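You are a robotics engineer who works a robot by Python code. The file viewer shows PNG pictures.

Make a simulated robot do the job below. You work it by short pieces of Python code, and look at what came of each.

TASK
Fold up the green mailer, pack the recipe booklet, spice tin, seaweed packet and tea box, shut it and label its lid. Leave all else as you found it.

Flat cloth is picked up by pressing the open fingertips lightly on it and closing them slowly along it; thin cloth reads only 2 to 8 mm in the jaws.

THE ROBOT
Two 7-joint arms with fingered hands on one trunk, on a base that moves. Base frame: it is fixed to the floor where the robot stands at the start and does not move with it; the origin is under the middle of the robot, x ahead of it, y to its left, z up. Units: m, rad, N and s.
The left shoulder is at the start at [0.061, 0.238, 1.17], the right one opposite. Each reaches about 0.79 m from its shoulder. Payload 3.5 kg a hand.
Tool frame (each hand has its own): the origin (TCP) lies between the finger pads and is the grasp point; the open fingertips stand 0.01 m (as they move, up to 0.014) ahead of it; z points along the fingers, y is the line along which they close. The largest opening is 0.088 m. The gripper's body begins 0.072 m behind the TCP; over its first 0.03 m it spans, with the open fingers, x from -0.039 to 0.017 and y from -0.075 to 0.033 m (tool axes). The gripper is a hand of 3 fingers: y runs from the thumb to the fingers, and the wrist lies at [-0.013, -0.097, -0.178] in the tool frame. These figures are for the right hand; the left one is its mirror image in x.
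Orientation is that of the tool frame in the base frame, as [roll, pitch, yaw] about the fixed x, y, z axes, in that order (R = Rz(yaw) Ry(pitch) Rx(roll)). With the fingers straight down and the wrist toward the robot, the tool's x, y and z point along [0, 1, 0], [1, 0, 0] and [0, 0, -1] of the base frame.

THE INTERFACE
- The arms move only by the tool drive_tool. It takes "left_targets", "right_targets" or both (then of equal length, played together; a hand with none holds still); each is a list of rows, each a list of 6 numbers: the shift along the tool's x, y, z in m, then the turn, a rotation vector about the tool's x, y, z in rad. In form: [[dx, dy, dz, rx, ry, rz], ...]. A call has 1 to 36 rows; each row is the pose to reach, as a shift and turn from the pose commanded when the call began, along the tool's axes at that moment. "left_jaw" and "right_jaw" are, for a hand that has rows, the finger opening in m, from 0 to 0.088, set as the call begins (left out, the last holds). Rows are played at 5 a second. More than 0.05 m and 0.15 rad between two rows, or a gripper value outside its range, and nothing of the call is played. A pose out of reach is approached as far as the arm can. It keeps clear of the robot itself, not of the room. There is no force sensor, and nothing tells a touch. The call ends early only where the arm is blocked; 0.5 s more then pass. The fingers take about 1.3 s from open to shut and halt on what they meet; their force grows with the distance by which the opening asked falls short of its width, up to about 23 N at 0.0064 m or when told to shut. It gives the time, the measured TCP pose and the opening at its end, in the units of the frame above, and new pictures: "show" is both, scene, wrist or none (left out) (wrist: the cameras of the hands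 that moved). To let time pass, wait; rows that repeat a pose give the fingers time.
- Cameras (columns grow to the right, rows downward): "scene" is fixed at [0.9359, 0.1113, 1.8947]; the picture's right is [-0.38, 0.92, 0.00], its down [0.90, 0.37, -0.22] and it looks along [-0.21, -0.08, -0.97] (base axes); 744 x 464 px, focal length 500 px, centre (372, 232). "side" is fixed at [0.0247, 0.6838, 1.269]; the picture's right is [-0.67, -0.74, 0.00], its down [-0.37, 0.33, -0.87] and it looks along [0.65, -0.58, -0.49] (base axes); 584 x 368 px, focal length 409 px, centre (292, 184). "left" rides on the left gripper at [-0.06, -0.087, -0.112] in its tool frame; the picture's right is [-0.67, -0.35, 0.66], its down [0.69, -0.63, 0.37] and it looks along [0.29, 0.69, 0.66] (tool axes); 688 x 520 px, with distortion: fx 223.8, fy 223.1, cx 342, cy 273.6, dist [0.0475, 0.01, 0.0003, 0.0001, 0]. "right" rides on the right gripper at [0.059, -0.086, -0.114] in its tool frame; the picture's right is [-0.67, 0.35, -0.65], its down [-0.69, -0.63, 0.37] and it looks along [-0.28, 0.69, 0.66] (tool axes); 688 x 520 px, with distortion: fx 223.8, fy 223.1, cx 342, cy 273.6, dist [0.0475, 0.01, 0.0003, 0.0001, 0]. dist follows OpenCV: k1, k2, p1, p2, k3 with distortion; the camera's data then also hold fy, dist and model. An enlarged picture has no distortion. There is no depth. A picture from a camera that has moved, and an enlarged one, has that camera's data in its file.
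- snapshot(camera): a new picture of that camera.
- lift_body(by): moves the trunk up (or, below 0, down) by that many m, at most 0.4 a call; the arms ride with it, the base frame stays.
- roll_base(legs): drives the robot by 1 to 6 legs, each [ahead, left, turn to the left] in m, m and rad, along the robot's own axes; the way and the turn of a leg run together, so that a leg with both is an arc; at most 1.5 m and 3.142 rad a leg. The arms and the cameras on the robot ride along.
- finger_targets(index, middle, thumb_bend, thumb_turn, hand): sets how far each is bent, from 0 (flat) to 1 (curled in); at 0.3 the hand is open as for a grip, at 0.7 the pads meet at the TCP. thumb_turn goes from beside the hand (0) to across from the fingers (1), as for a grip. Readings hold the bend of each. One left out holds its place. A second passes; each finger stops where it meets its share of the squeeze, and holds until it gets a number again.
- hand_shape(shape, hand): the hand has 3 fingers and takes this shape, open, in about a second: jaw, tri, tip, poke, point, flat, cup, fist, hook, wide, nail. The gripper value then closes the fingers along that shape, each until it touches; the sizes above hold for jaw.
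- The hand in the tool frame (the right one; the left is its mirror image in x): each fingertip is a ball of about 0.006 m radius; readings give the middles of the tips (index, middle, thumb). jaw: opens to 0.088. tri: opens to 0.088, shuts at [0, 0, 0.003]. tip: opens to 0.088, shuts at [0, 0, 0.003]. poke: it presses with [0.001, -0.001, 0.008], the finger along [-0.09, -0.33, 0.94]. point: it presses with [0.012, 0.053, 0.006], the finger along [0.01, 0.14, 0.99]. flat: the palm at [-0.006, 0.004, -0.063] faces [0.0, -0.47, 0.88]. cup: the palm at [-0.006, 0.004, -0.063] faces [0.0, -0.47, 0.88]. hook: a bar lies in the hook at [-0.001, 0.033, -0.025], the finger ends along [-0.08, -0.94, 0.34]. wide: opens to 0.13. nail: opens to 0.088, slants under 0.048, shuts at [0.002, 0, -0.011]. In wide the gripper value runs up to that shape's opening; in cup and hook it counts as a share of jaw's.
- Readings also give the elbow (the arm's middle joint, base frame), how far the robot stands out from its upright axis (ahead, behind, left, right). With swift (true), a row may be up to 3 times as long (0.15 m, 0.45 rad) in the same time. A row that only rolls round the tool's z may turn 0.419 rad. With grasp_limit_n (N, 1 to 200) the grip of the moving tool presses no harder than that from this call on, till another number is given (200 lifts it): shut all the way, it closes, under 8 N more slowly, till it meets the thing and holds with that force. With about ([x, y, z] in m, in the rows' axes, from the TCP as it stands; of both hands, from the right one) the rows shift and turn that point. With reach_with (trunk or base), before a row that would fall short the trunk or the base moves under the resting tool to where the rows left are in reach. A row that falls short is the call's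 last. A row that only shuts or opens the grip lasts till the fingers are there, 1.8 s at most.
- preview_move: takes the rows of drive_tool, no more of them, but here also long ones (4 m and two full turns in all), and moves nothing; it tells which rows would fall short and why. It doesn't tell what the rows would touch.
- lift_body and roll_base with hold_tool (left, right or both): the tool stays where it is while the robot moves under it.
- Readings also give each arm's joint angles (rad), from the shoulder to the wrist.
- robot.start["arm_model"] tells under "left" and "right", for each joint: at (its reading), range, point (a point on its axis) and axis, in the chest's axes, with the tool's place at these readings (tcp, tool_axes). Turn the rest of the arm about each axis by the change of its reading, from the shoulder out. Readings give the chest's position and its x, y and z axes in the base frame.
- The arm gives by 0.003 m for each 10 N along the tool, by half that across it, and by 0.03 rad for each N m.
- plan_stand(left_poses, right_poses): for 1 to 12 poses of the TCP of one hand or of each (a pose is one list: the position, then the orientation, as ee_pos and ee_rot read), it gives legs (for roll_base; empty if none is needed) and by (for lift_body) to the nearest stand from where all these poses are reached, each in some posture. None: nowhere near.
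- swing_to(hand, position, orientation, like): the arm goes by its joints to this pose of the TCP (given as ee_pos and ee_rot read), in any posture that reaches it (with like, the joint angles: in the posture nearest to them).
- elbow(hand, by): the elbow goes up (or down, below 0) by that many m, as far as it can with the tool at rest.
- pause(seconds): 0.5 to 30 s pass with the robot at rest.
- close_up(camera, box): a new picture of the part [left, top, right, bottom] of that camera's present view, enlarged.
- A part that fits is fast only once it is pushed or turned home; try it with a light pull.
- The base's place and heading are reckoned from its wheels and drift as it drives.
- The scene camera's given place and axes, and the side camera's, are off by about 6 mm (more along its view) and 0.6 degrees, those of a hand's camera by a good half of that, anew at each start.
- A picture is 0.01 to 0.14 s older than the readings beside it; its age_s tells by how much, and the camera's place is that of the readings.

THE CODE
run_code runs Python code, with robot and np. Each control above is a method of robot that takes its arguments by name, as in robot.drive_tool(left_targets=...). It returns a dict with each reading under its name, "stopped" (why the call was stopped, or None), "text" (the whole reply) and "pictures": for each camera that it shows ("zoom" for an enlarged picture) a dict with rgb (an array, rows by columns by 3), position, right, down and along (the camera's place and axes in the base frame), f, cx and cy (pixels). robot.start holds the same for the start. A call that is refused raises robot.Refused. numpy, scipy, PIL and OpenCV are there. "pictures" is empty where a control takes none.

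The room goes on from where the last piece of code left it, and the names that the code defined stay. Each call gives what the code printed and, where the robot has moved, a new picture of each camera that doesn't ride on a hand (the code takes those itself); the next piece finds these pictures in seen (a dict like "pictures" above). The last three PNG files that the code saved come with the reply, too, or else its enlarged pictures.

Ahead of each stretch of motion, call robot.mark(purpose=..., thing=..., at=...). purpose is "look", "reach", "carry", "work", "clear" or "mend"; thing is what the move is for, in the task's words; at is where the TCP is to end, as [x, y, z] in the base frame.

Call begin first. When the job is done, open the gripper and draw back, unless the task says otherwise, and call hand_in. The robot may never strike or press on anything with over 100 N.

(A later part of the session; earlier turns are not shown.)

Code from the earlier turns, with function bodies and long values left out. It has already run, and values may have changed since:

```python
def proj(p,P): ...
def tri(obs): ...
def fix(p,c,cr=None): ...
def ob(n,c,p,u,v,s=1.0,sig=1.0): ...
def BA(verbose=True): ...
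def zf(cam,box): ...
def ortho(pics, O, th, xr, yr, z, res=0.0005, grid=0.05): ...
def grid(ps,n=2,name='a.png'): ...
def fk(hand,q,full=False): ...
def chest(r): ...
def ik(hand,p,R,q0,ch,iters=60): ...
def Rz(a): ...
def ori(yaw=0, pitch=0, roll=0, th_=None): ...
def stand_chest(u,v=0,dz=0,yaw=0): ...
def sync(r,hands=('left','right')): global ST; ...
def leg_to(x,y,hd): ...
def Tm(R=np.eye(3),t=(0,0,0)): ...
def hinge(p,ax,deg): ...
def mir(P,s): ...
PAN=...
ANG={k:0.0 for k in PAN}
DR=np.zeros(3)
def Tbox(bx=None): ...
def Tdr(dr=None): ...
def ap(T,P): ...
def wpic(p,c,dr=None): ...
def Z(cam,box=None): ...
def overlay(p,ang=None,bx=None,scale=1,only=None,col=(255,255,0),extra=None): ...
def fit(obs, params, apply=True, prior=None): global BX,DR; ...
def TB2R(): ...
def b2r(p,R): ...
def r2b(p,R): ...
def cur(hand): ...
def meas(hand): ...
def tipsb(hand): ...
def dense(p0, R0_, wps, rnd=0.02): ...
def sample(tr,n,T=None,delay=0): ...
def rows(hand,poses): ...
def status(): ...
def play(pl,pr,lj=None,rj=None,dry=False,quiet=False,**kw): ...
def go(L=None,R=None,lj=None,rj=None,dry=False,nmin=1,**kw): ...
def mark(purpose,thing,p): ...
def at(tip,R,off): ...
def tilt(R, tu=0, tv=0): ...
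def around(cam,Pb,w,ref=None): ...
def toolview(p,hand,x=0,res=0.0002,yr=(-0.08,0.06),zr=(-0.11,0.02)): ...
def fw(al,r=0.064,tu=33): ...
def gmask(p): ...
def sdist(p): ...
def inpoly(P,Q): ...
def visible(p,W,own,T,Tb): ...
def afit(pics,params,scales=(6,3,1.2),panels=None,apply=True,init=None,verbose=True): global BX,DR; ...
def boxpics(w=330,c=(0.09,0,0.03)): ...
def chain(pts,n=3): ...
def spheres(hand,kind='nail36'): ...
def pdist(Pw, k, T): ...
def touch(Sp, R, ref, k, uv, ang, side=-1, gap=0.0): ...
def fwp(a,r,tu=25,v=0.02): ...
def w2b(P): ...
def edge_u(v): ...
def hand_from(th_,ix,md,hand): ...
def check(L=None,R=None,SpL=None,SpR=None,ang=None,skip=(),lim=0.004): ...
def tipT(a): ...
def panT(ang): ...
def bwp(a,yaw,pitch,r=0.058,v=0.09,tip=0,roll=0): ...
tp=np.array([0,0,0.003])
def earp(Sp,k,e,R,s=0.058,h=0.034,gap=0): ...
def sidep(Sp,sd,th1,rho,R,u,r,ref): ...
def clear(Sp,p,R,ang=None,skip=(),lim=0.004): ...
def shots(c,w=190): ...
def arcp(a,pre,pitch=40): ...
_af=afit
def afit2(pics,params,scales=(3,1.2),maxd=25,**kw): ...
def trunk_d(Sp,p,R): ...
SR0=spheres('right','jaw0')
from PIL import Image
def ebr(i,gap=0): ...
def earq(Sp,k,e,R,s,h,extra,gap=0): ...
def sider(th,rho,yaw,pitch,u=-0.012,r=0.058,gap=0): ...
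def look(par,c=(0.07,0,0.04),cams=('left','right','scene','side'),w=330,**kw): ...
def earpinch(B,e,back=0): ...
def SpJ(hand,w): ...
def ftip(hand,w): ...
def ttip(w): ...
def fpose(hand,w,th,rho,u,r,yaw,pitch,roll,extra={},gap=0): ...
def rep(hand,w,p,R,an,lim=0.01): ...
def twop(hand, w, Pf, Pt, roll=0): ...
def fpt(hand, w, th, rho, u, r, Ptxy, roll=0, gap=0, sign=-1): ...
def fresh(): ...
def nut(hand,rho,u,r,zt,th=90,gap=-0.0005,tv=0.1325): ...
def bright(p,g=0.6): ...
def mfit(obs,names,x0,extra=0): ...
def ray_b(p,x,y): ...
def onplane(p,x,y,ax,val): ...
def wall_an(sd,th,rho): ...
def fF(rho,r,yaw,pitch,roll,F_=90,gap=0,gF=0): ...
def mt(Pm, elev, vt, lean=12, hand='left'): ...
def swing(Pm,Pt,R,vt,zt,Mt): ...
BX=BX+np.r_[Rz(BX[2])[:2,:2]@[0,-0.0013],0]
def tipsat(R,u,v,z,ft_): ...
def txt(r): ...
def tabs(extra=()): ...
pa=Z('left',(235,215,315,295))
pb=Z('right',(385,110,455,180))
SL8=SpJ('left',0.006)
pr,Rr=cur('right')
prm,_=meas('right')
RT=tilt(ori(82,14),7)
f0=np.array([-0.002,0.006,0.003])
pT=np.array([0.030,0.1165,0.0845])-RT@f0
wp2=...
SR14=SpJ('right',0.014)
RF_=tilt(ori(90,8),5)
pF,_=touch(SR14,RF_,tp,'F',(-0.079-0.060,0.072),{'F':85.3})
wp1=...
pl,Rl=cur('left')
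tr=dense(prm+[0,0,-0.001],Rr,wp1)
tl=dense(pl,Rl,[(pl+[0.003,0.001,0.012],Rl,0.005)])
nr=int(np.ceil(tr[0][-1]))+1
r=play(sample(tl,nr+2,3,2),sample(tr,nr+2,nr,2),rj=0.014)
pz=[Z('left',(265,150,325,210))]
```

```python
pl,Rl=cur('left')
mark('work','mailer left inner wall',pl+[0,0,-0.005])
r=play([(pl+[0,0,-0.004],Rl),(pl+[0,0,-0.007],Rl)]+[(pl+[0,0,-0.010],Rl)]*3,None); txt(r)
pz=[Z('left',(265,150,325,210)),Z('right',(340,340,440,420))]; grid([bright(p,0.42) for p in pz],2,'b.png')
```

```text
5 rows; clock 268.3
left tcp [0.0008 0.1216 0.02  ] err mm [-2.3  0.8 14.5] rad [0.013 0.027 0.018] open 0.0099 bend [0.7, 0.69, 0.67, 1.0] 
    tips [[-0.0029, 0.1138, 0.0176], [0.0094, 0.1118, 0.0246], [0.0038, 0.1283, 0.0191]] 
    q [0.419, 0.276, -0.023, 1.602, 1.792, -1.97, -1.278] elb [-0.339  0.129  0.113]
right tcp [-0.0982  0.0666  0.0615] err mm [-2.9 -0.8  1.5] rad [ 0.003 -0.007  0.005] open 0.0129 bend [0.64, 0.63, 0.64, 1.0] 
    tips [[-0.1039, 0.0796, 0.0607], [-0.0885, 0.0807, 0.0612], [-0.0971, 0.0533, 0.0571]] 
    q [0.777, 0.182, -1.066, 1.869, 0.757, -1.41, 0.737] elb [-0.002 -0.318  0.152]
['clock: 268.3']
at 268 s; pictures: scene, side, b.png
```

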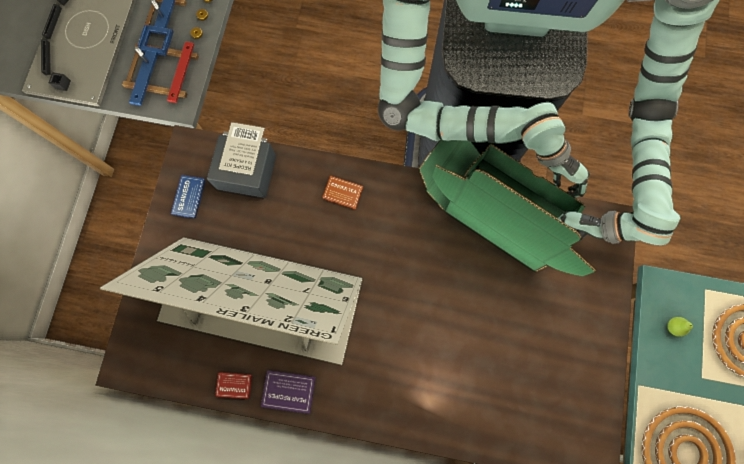

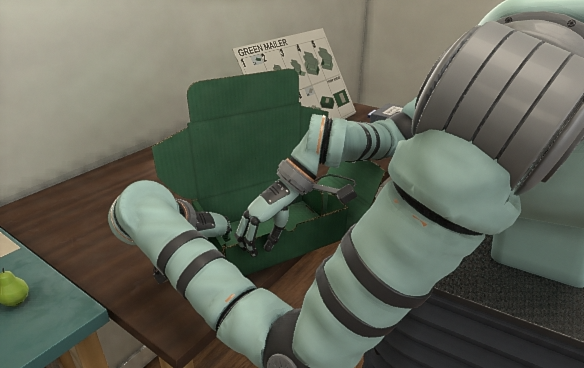

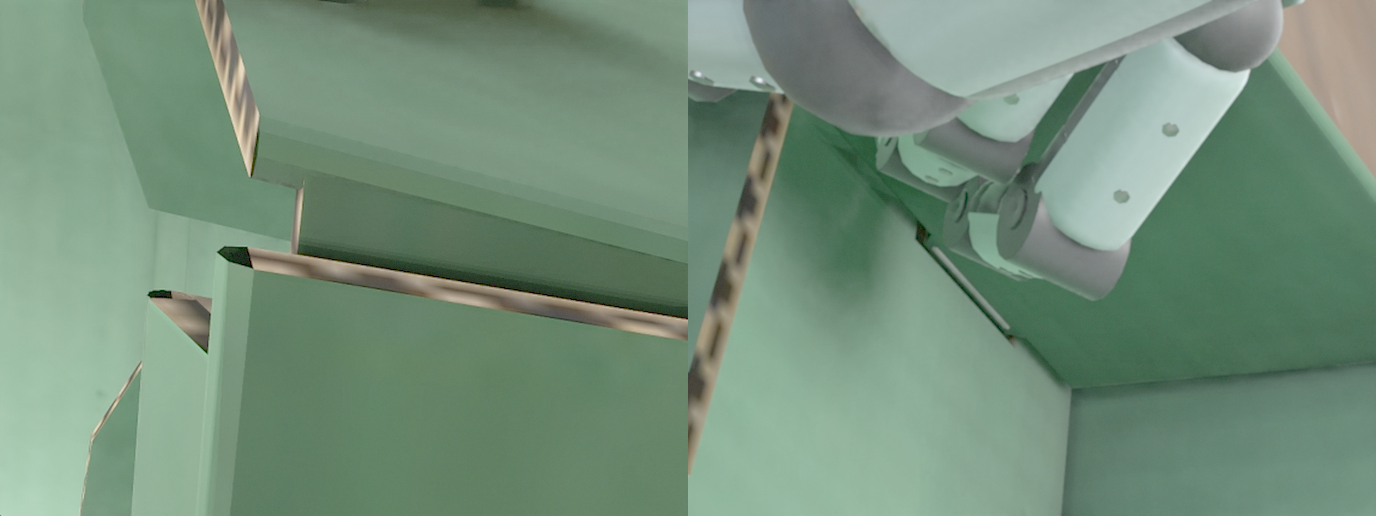

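```python
ANG['F']=88
pr,Rr=cur('right'); pl,Rl=cur('left')
pT=np.array([0.032,0.118,0.0845])-RT@f0
wp2=[(pr+[-0.010,0,0.012],Rr,0.015,0.006),(pr+[-0.006,0.0,0.052],Rr,0.035),(np.array([-0.015,0.06,0.128]),RT,0.04),(pT+[0,-0.008,0.03],RT,0.03),(pT+[0,0,0.006],RT,0.012)]
check(None,wp2,SL8,SR0,lim=0.004)
tr=dense(pr,Rr,wp2); tl=dense(pl,Rl,[(pl+[0.001,0.0,0.012],Rl,0.005)]); nr=int(np.ceil(tr[0][-1]))
mark('mend','mailer left inner wall',pT)
r=play(sample(tl,nr,3),sample(tr,nr),rj=0.0); txt(r)
ps=look(['BX','F','B','oL','oR'])
pz=[Z('left',(235,140,325,230)),Z('right',(270,260,400,400))]; grid([bright(p,0.42) for p in pz],2,'b.png'); print(tipsb('right'),tipsb('left'))
```

```text
0 L {} R {'F': (1.6, 26)}
rows 9 hand-hand min 0.035
9 rows; clock 270.7
left tcp [0.0031 0.1213 0.0211] err mm [-1.   0.6  3.6] rad [0.002 0.014 0.002] open 0.0098 bend [0.7, 0.68, 0.68, 1.0] 
    tips [[-0.0003, 0.1116, 0.018], [0.0108, 0.111, 0.0241], [0.0045, 0.1287, 0.0201]] 
    q [0.415, 0.278, -0.019, 1.606, 1.812, -1.972, -1.293] elb [-0.338  0.128  0.113]
right tcp [0.0275 0.1129 0.0937] err mm [-1.5  1.1  2.2] rad [-0.004 -0.006  0.003] open 0.0 bend [0.71, 0.71, 0.7, 1.0] 
    tips [[0.0228, 0.114, 0.0899], [0.0366, 0.1147, 0.0931], [0.029, 0.117, 0.0943]] 
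    q [0.908, 0.236, -0.915, 1.649, 0.731, -1.185, 0.642] elb [ 0.03  -0.306  0.184]
['clock: 270.7']
BX [ 0.532   0.2878 -0.2508] {'F': 87.6, 'B': 90.3, 'oL': 94.5, 'oR': 56.6} unfit []
[[0.0219 0.1098 0.0899]
 [0.0357 0.111  0.0931]
 [0.028  0.113  0.0943]] [[-0.0011  0.1065  0.018 ]
 [ 0.01    0.1064  0.0241]
 [ 0.0031  0.1239  0.0201]]
at 271 s; pictures: scene, side, a.png, b.png
```

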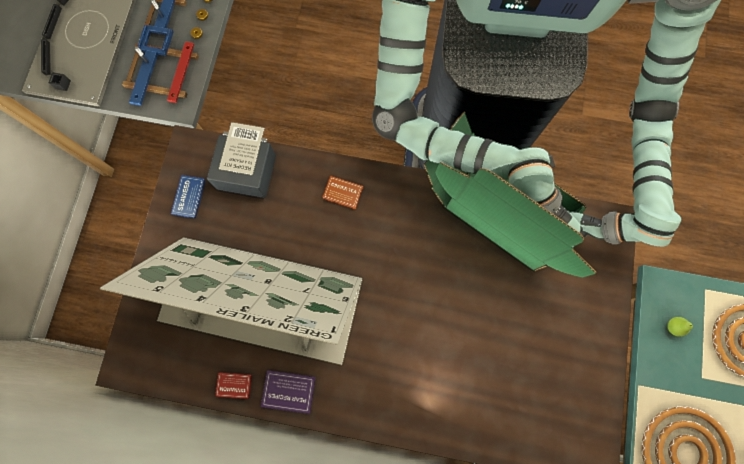

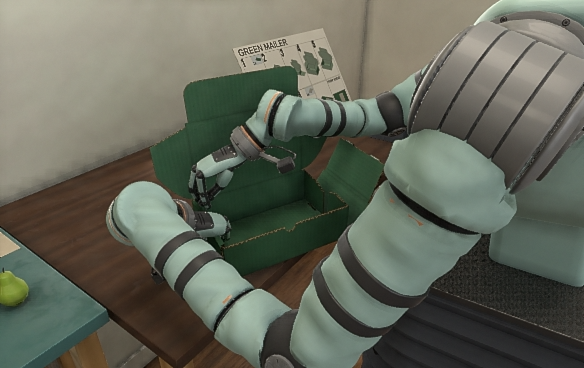

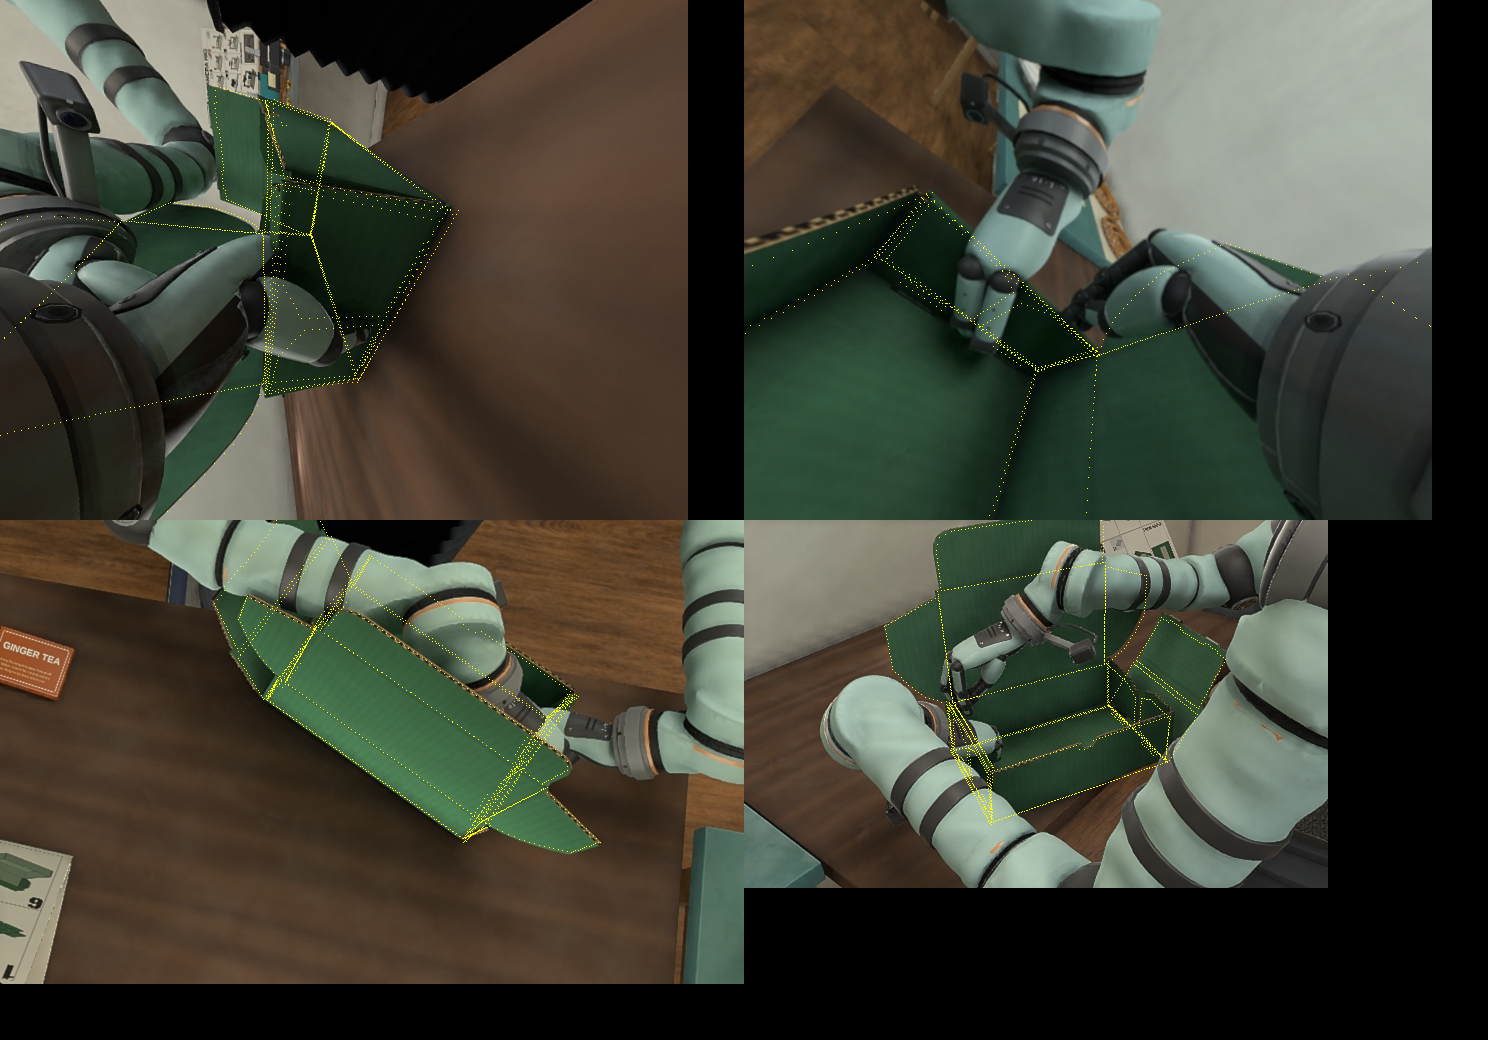

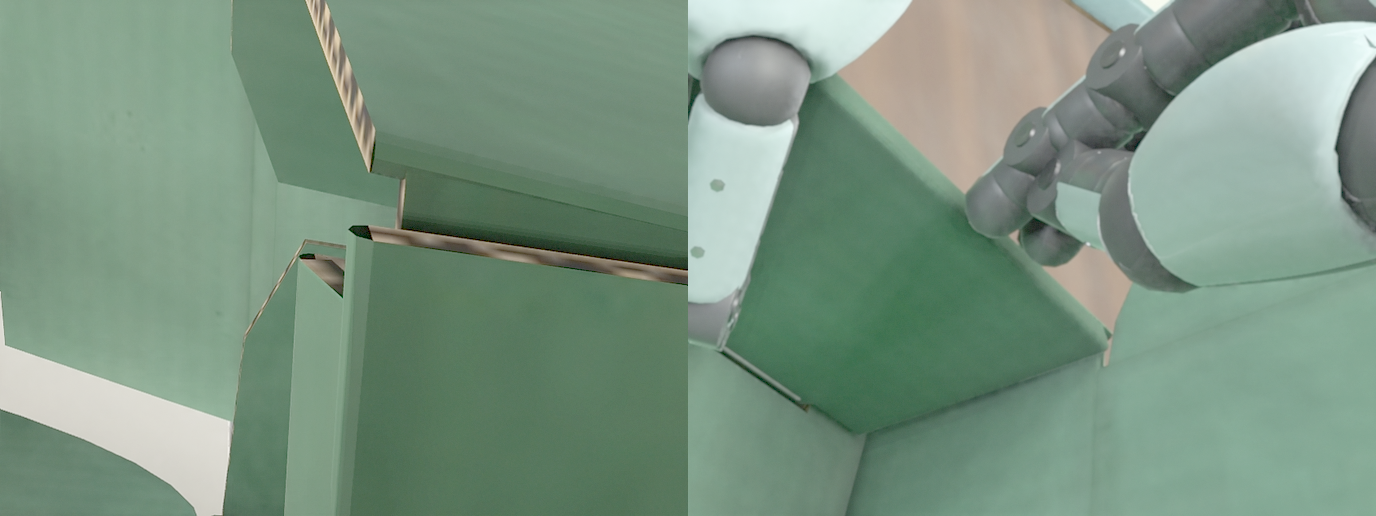

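```python
p=pz[1]; print(ray_b(p,0,0)[0])
for nm,(x,y),z in(('ridge silh a',(838-688,80),0.0775),('ridge silh b',(1108-688,330),0.0775),('ridge silh c',(955-688,188),0.0775),('bottom rear',(866-688,432),0.002),('slot rear',(806-688,411),0.0),('slot mid',(722-688,352),0.0)):
    print(nm,(onplane(p,x,y,2,z)*1000).round(1))
W=ap(Tbox(),tipsb('right')); print(proj(p,W))
pf=Z('right'); Image.fromarray(bright(Z('right',(120,170,380,390)),0.5)).save('b.png')
```

```text
[-0.0541  0.0023  0.1748]
ridge silh a [-10.  115.7  77.5]
ridge silh b [ 75.8 117.3  77.5]
ridge silh c [ 22.5 116.4  77.5]
bottom rear [ 75.7 111.9   2. ]
slot rear [ 57.7 108.6  -0. ]
slot mid [ 30.4 108.7   0. ]
[[307.847  187.6334]
 [366.2188 221.1567]
 [348.3377 186.8504]]
at 271 s; pictures: b.png
```

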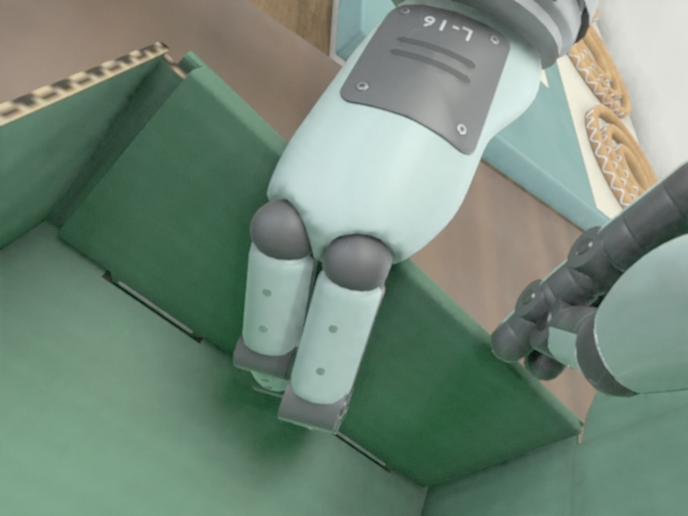

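```python
pr,Rr=cur('right')
mark('work','mailer left inner wall',pr+[0,0.0045,-0.008])
r=go(None,[(pr+[0,0.0045,-0.003],Rr,0.005,0.002),(pr+[0,0.0045,-0.017],Rr,0.004)]); txt(r)
pz=[Z('left',(265,150,325,210)),Z('right',(270,260,400,400)),Z('right',(140,255,210,315)),Z('right',(270,325,330,375))]; grid([bright(p,0.42) for p in pz],2,'b.png')
```

```text
5 rows; clock 272.8
left tcp [0.0021 0.1165 0.021 ] err mm [-0.9  0.7  3.5] rad [0.    0.014 0.001] open 0.0098 bend [0.7, 0.68, 0.68, 1.0] 
    tips [[-0.0009, 0.1067, 0.018], [0.0095, 0.1079, 0.0253], [0.0033, 0.124, 0.02]] 
    q [0.417, 0.278, -0.017, 1.599, 1.813, -1.972, -1.297] elb [-0.34   0.111  0.113]
right tcp [0.0262 0.1116 0.0789] err mm [-2.  -0.7  4.4] rad [ 0.    -0.007  0.003] open 0.0 bend [0.74, 0.74, 0.71, 1.0] 
    tips [[0.0212, 0.1061, 0.0767], [0.035, 0.1064, 0.0791], [0.0273, 0.1203, 0.0833]] 
    q [0.899, 0.222, -0.93, 1.6, 0.7, -1.126, 0.616] elb [ 0.041 -0.31   0.183]
['clock: 272.8']
at 273 s; pictures: scene, side, b.png
```

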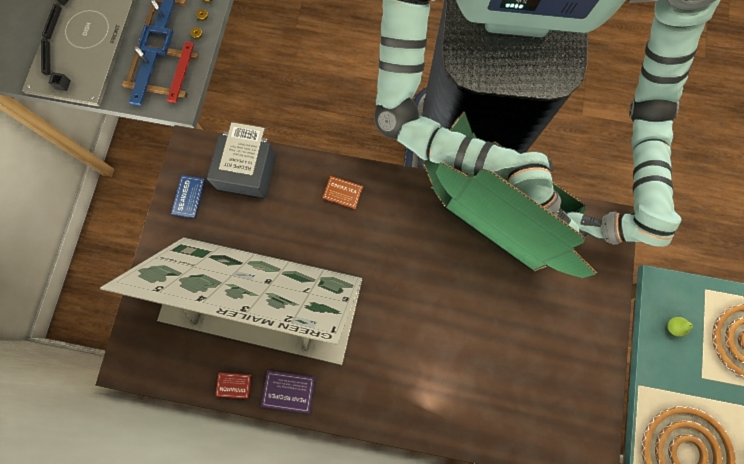

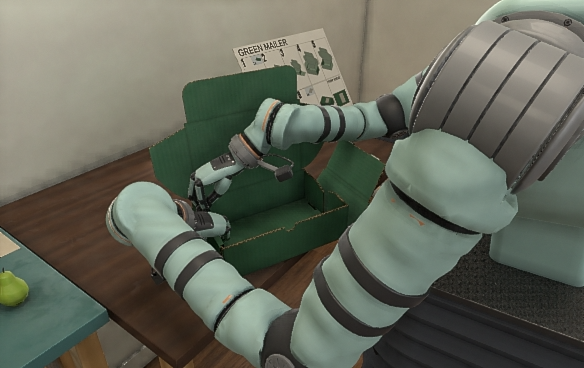

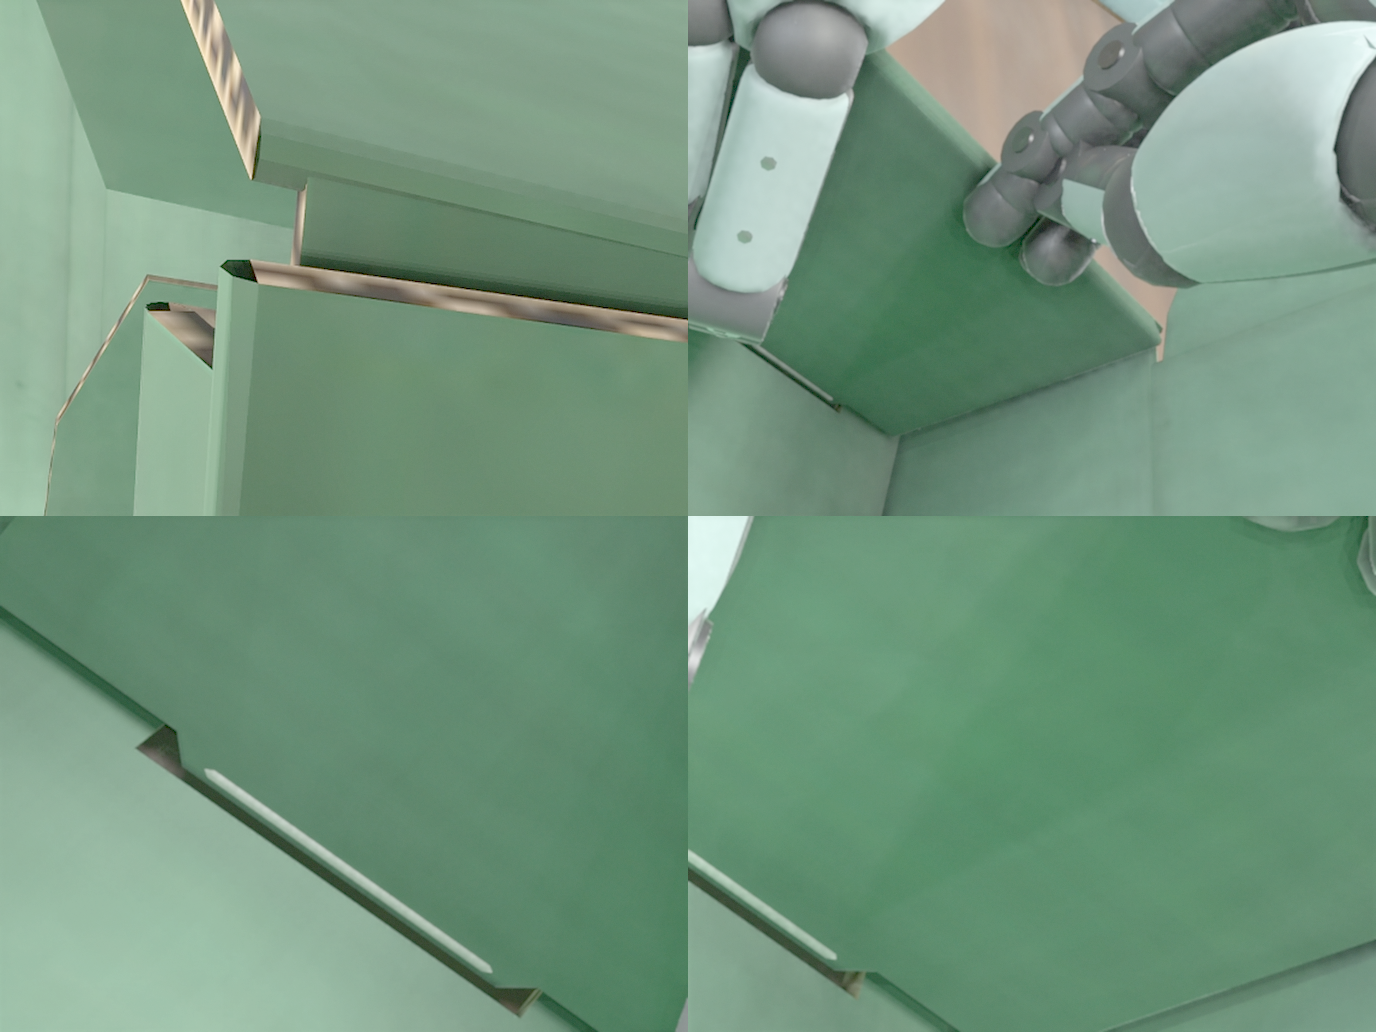

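```python
p=pz[2]; o,_=ray_b(p,0,0); print(o)
P={}
for nm,(x,y) in(('rim front',(137,747)),('rim rear',(520,1017)),('slot end under wall',(165,725)),('wall bottom front',(177,733)),('wall bottom far',(0,605)),('wall bottom rear',(541,989)),('tab front',(183,767)),('tab rear',(497,987)),('stripe f',(208,773)),('stripe r',(490,970)),('band',(0,617))):
    q=onplane(p,x,y-516,2,0); _,d=ray_b(p,x,y-516); P[nm]=q; print(nm,(q*1000).round(1),'dv/dz',round(-d[1]/d[2],2),'du/dz',round(-d[0]/d[2],2))
pb=Z('right',(150,268,180,292)); pc=Z('right',(180,290,210,314)); grid([bright(q,0.4) for q in(pb,pc)],2,'b.png')
```

```text
[-0.0527  0.0061  0.1593]
rim front [-58.3 107.3   0. ] dv/dz 0.64 du/dz -0.04
rim rear [-25.3 107.5   0. ] dv/dz 0.64 du/dz 0.17
slot end under wall [-58.3 110.    0. ] dv/dz 0.65 du/dz -0.04
wall bottom front [-57.4 110.    0. ] dv/dz 0.65 du/dz -0.03
wall bottom far [-71.2 110.    0. ] dv/dz 0.65 du/dz -0.12
wall bottom rear [-25.4 110.6   0. ] dv/dz 0.66 du/dz 0.17
tab front [-55.3 108.1   0. ] dv/dz 0.64 du/dz -0.02
tab rear [-28.1 108.5   0. ] dv/dz 0.64 du/dz 0.15
stripe f [-53.9 108.9   0. ] dv/dz 0.65 du/dz -0.01
stripe r [-29.4 109.3   0. ] dv/dz 0.65 du/dz 0.15
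band [-70.5 109.3   0. ] dv/dz 0.65 du/dz -0.11
at 273 s; pictures: b.png
```

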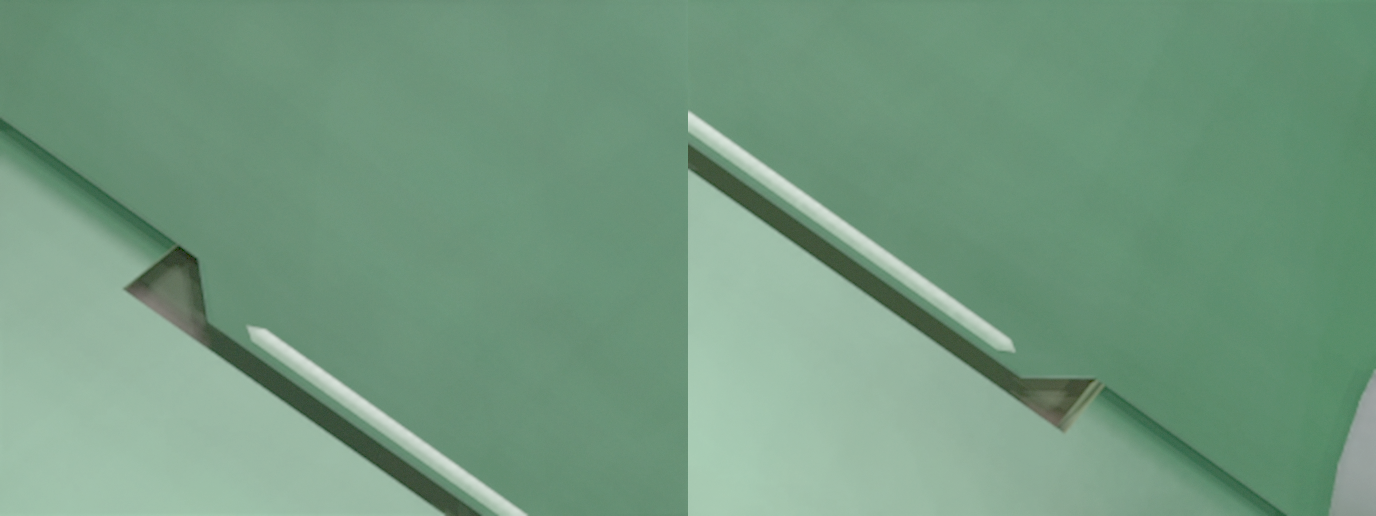

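```python
import inspect
status()
```

```text
left tcp [0.0021 0.1165 0.021 ] err mm [-0.9  0.7  3.5] rad [0.    0.014 0.001] open 0.0098 bend [0.7, 0.68, 0.68, 1.0] 
    tips [[-0.0009, 0.1067, 0.018], [0.0095, 0.1079, 0.0253], [0.0033, 0.124, 0.02]] 
    q [0.417, 0.278, -0.017, 1.599, 1.813, -1.972, -1.297] elb [-0.34   0.111  0.113]
right tcp [0.0262 0.1116 0.0789] err mm [-2.  -0.7  4.4] rad [ 0.    -0.007  0.003] open 0.0 bend [0.74, 0.74, 0.71, 1.0] 
    tips [[0.0212, 0.1061, 0.0767], [0.035, 0.1064, 0.0791], [0.0273, 0.1203, 0.0833]] 
    q [0.899, 0.222, -0.93, 1.6, 0.7, -1.126, 0.616] elb [ 0.041 -0.31   0.183]
at 273 s; pictures: none, as the robot has not moved
```

```python
ps=[Z(c) for c in ('scene','side','left','right')]
from PIL import Image
Image.fromarray(ps[0]['rgb']).resize((1488,928)).save('s1.png')
Image.fromarray(ps[1]['rgb']).resize((1168,736)).save('s2.png')
Image.fromarray(np.hstack([ps[2]['rgb'],ps[3]['rgb']])).save('s3.png')
```

```text
at 273 s; pictures: s1.png, s2.png, s3.png
```

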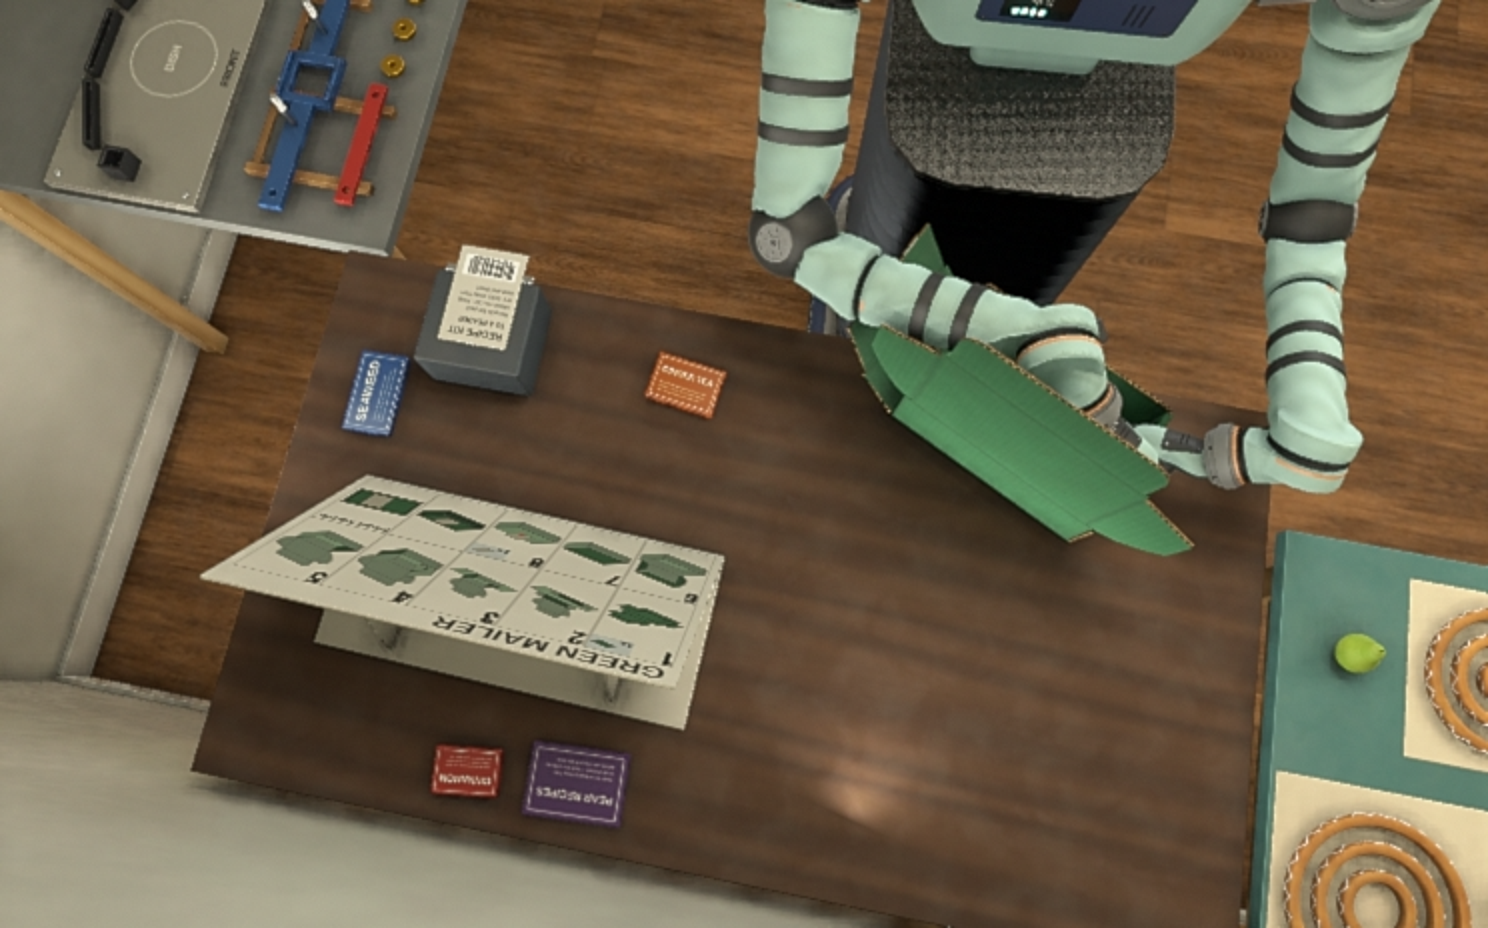

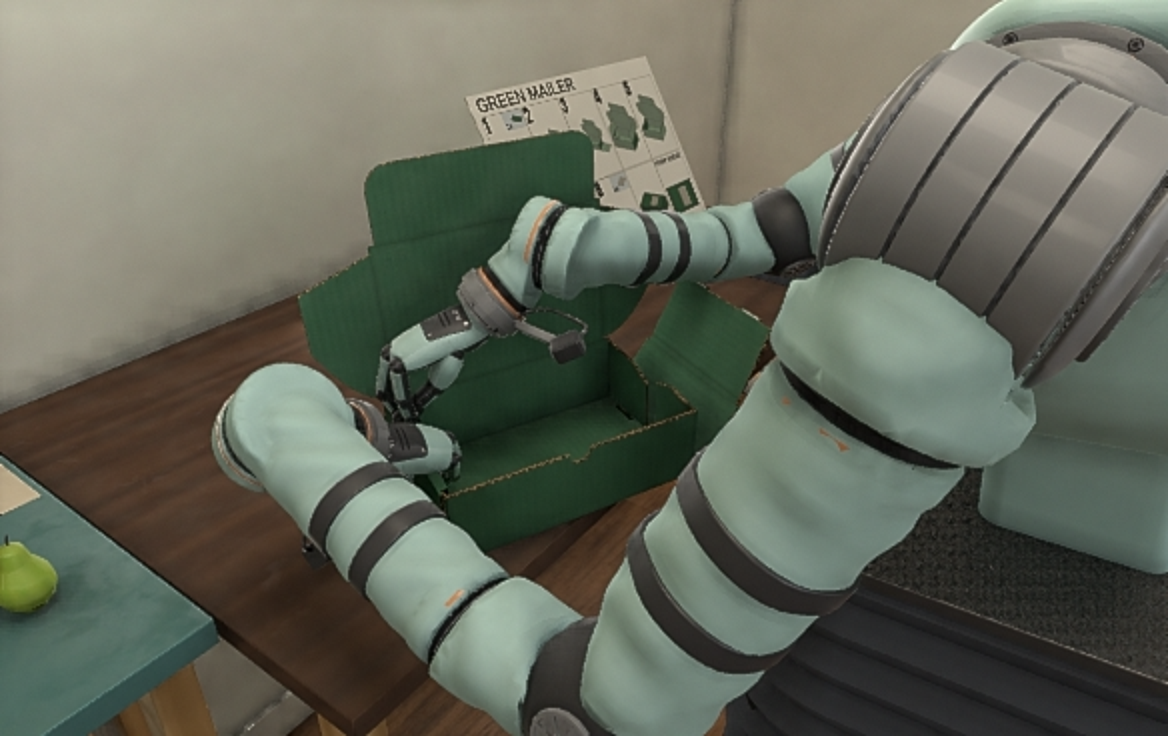

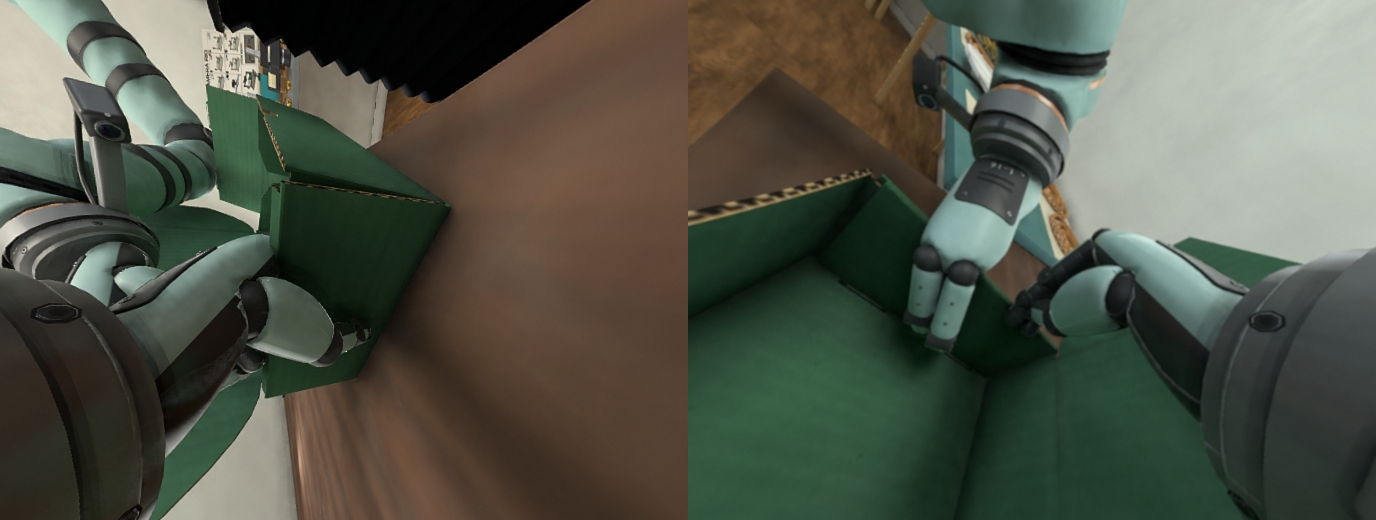

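```python
pr=Z('right')
a=Z('right',(120,250,240,340)); b=Z('right',(210,310,330,400)); c=Z('right',(280,250,400,370)); d=Z('right',(140,140,260,230))
grid([bright(x,0.55) for x in (a,b,c,d)],2,'a.png')
print(PAN)
print(ANG,BX,DR)
```

```text
{'base': (None, None, None, [(-0.079, -0.1235), (0.079, -0.1235), (0.079, 0.1235), (-0.079, 0.1235)]), 'F': ('base', (-0.079, 0), (0, 1, 0), [(-0.079, -0.1205), (-0.154, -0.1205), (-0.154, -0.011), (-0.146, -0.007), (-0.143, 0), (-0.146, 0.007), (-0.154, 0.011), (-0.154, 0.1205), (-0.079, 0.1205)]), 'B': ('base', (0.079, 0), (0, -1, 0), [(0.079, -0.1205), (0.1545, -0.1205), (0.1545, 0.1205), (0.079, 0.1205)]), 'lid': ('B', (0.1545, 0), (0, -1, 0), [(0.1545, -0.1125), (0.3095, -0.1125), (0.3095, 0.1125), (0.1545, 0.1125)]), 'tuck': ('lid', (0.3095, 0), (0, -1, 0), [(0.3095, -0.108), (0.358, -0.108), (0.372, -0.102), (0.378, -0.088), (0.378, 0.088), (0.372, 0.102), (0.358, 0.108), (0.3095, 0.108)]), 'eFL': ('F', (0, 0.1205), (1, 0, 0), [(-0.082, 0.1205), (-0.082, 0.191), (-0.086, 0.195), (-0.136, 0.195), (-0.149, 0.17), (-0.152, 0.1205)]), 'eBL': ('B', (0, 0.1205), (1, 0, 0), [(0.082, 0.1205), (0.082, 0.191), (0.086, 0.195), (0.136, 0.195), (0.149, 0.17), (0.152, 0.1205)]), 'oL': ('base', (0, 0.1235), (1, 0, 0), [(-0.0805, 0.1235), (-0.0805, 0.199), (0.0805, 0.199), (0.0805, 0.1235)]), 'sL': ('oL', (0, 0.199), (1, 0, 0), [(-0.0765, 0.199), (-0.0765, 0.2055), (0.0765, 0.2055), (0.0765, 0.199)]), 'iL': ('sL', (0, 0.2055), (1, 0, 0), [(-0.0765, 0.2055), (-0.0735, 0.2787), (-0.057, 0.2787), (-0.055, 0.2818), (-0.029, 0.2818), (-0.027, 0.2787), (0.027, 0.2787), (0.029, 0.2818), (0.055, 0.2818), (0.057, 0.2787), (0.0735, 0.2787), (0.0765, 0.2055)]), 'fL': ('lid', (0, 0.1125), (1, 0, 0), [(0.157, 0.1125), (0.16, 0.127), (0.173, 0.146), (0.195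, 0.163), (0.222, 0.178), (0.279, 0.178), (0.303, 0.1125)]), 'eFR': ('F', (0, -0.1205), (-1, 0, 0), [(-0.082, -0.1205), (-0.082, -0.191), (-0.086, -0.195), (-0.136, -0.195), (-0.149, -0.17), (-0.152, -0.1205)]), 'eBR': ('B', (0, -0.1205), (-1, 0, 0), [(0.082, -0.1205), (0.082, -0.191), (0.086, -0.195), (0.136, -0.195), (0.149, -0.17), (0.152, -0.1205)]), 'oR': ('base', (0, -0.1235), (-1, 0, 0), [(-0.0805, -0.1235), (-0.0805, -0.199), (0.0805, -0.199), (0.0805, -0.1235)]), 'sR': ('oR', (0, -0.199), (-1, 0, 0), [(-0.0765, -0.199), (-0.0765, -0.2055), (0.0765, -0.2055), (0.0765, -0.199)]), 'iR': ('sR', (0, -0.2055), (-1, 0, 0), [(-0.0765, -0.2055), (-0.0735, -0.2787), (-0.057, -0.2787), (-0.055, -0.2818), (-0.029, -0.2818), (-0.027, -0.2787), (0.027, -0.2787), (0.029, -0.2818), (0.055, -0.2818), (0.057, -0.2787), (0.0735, -0.2787), (0.0765, -0.2055)]), 'fR': ('lid', (0, -0.1125), (-1, 0, 0), [(0.157, -0.1125), (0.16, -0.127), (0.173, -0.146), (0.195, -0.163), (0.222, -0.178), (0.279, -0.178), (0.303, -0.1125)])}
{'base': 0.0, 'F': np.float64(87.63935302288685), 'B': np.float64(90.30492539095522), 'lid': 0.5, 'tuck': 0, 'eFL': 90, 'eBL': 90, 'oL': np.float64(94.5277622012329), 'sL': 70, 'iL': 111, 'fL': 0, 'eFR': 86, 'eBR': 88, 'oR': np.float64(56.60841686367869), 'sR': 3, 'iR': np.float64(-1.852060411310607), 'fR': 0, 'tip': 0} [ 0.532   0.2878 -0.2508] [-0.0042  0.0041  0.0116]
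at 273 s; pictures: a.png
```

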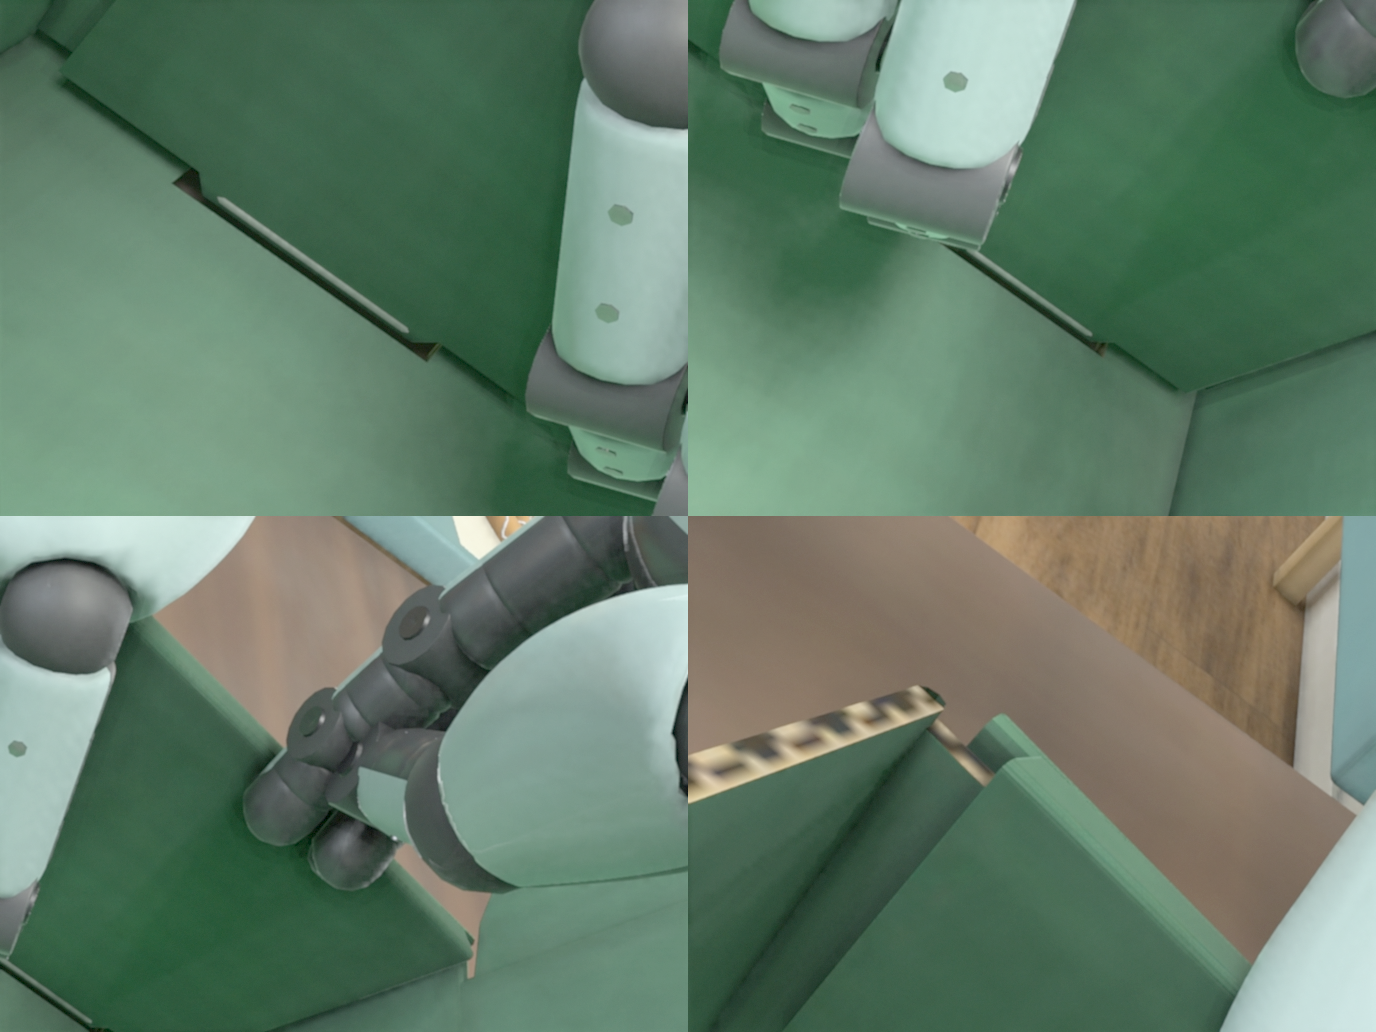

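```python
pl=Z('left'); a=Z('left',(240,140,330,230)); b=Z('left',(220,330,310,420))
grid([bright(x,0.55) for x in (a,b)],2,'a.png')
```

```text
at 273 s; pictures: a.png
```

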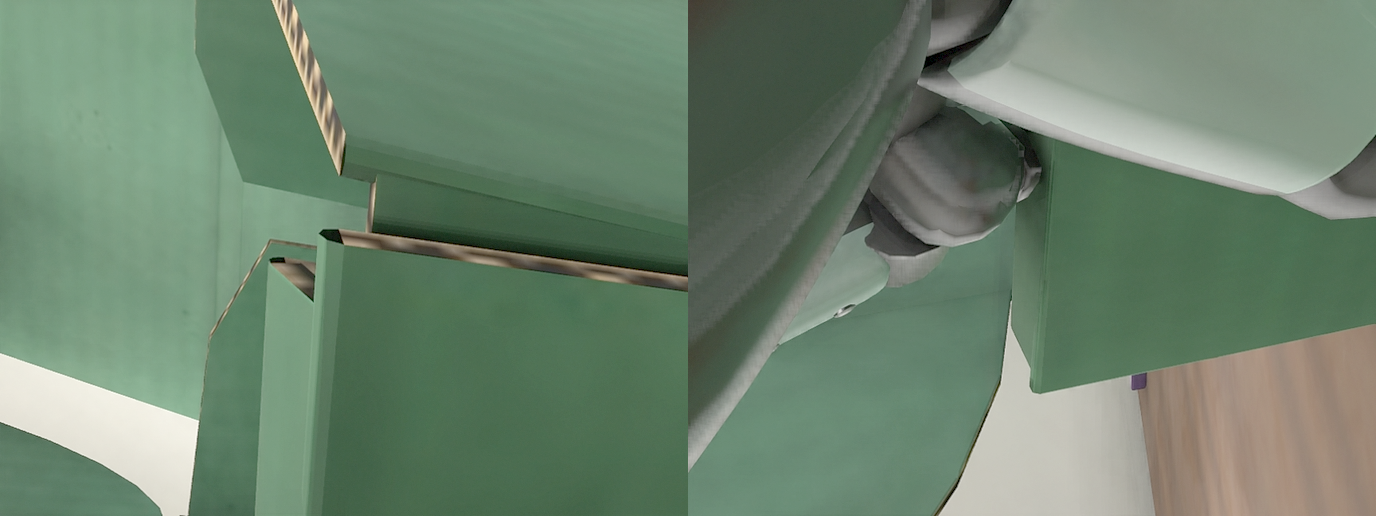

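```python
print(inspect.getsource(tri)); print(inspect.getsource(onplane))
def trib(*obs):
    A=np.zeros((3,3));bb=np.zeros(3);rs=[]
    for p,x,y in obs:
        o,dv=ray_b(p,x,y); dv=dv/np.linalg.norm(dv); M=np.eye(3)-np.outer(dv,dv); A+=M; bb+=M@o; rs.append((o,M))
    X=np.linalg.solve(A,bb); return X.round(4),[round(float(np.linalg.norm(M@(X-o)))*1000,1) for o,M in rs]
print('apex front',trib((a,272,260),(d,338,244)))
print('outer top front',trib((a,322,234),(d,314,200)))
print('F top corner',trib((a,341,174),(d,243,174)))
BX_old=BX.copy(); ANG['oL']=90; ANG['sL']=70; ANG['iL']=110
ps=look(['BX','F','B','oR'] if False else None)
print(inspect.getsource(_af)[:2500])
```

```text
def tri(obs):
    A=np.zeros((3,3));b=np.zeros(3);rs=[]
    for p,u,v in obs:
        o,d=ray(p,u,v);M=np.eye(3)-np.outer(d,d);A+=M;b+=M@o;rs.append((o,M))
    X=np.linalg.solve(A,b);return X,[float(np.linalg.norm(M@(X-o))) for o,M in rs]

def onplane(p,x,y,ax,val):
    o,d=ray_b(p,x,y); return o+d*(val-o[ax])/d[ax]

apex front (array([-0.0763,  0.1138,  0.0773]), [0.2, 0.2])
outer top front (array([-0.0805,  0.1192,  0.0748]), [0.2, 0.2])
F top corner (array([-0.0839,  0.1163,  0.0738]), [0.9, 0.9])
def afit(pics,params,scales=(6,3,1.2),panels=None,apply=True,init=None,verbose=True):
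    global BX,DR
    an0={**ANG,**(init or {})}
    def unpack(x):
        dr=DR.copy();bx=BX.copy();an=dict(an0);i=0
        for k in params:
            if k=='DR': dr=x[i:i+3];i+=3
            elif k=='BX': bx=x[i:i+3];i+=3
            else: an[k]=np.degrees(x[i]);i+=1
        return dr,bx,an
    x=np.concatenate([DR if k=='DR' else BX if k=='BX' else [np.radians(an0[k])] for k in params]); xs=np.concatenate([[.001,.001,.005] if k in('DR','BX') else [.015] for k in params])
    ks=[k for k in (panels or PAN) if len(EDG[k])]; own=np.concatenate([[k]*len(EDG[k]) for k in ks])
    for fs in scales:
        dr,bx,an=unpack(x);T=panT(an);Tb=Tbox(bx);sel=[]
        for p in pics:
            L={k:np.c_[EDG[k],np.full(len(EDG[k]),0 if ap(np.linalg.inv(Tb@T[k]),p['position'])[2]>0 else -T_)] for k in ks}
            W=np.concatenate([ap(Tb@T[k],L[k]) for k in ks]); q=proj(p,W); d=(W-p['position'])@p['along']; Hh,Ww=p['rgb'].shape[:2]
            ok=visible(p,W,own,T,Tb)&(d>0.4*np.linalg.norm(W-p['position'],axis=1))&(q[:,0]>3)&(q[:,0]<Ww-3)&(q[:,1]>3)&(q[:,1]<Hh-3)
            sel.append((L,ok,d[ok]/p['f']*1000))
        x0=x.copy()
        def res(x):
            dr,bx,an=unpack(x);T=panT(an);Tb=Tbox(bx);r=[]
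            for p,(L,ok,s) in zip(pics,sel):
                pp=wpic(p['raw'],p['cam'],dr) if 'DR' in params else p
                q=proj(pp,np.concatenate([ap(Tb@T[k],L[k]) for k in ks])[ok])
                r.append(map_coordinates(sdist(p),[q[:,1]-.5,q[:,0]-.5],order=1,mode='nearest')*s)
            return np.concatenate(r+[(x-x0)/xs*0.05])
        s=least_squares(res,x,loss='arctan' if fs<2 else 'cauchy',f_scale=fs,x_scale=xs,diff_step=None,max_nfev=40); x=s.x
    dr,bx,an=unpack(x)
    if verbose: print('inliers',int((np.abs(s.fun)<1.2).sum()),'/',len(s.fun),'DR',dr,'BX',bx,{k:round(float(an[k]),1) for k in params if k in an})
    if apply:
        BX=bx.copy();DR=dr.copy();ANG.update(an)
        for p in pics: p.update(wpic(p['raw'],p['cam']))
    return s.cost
at 273 s; pictures: a.png
```

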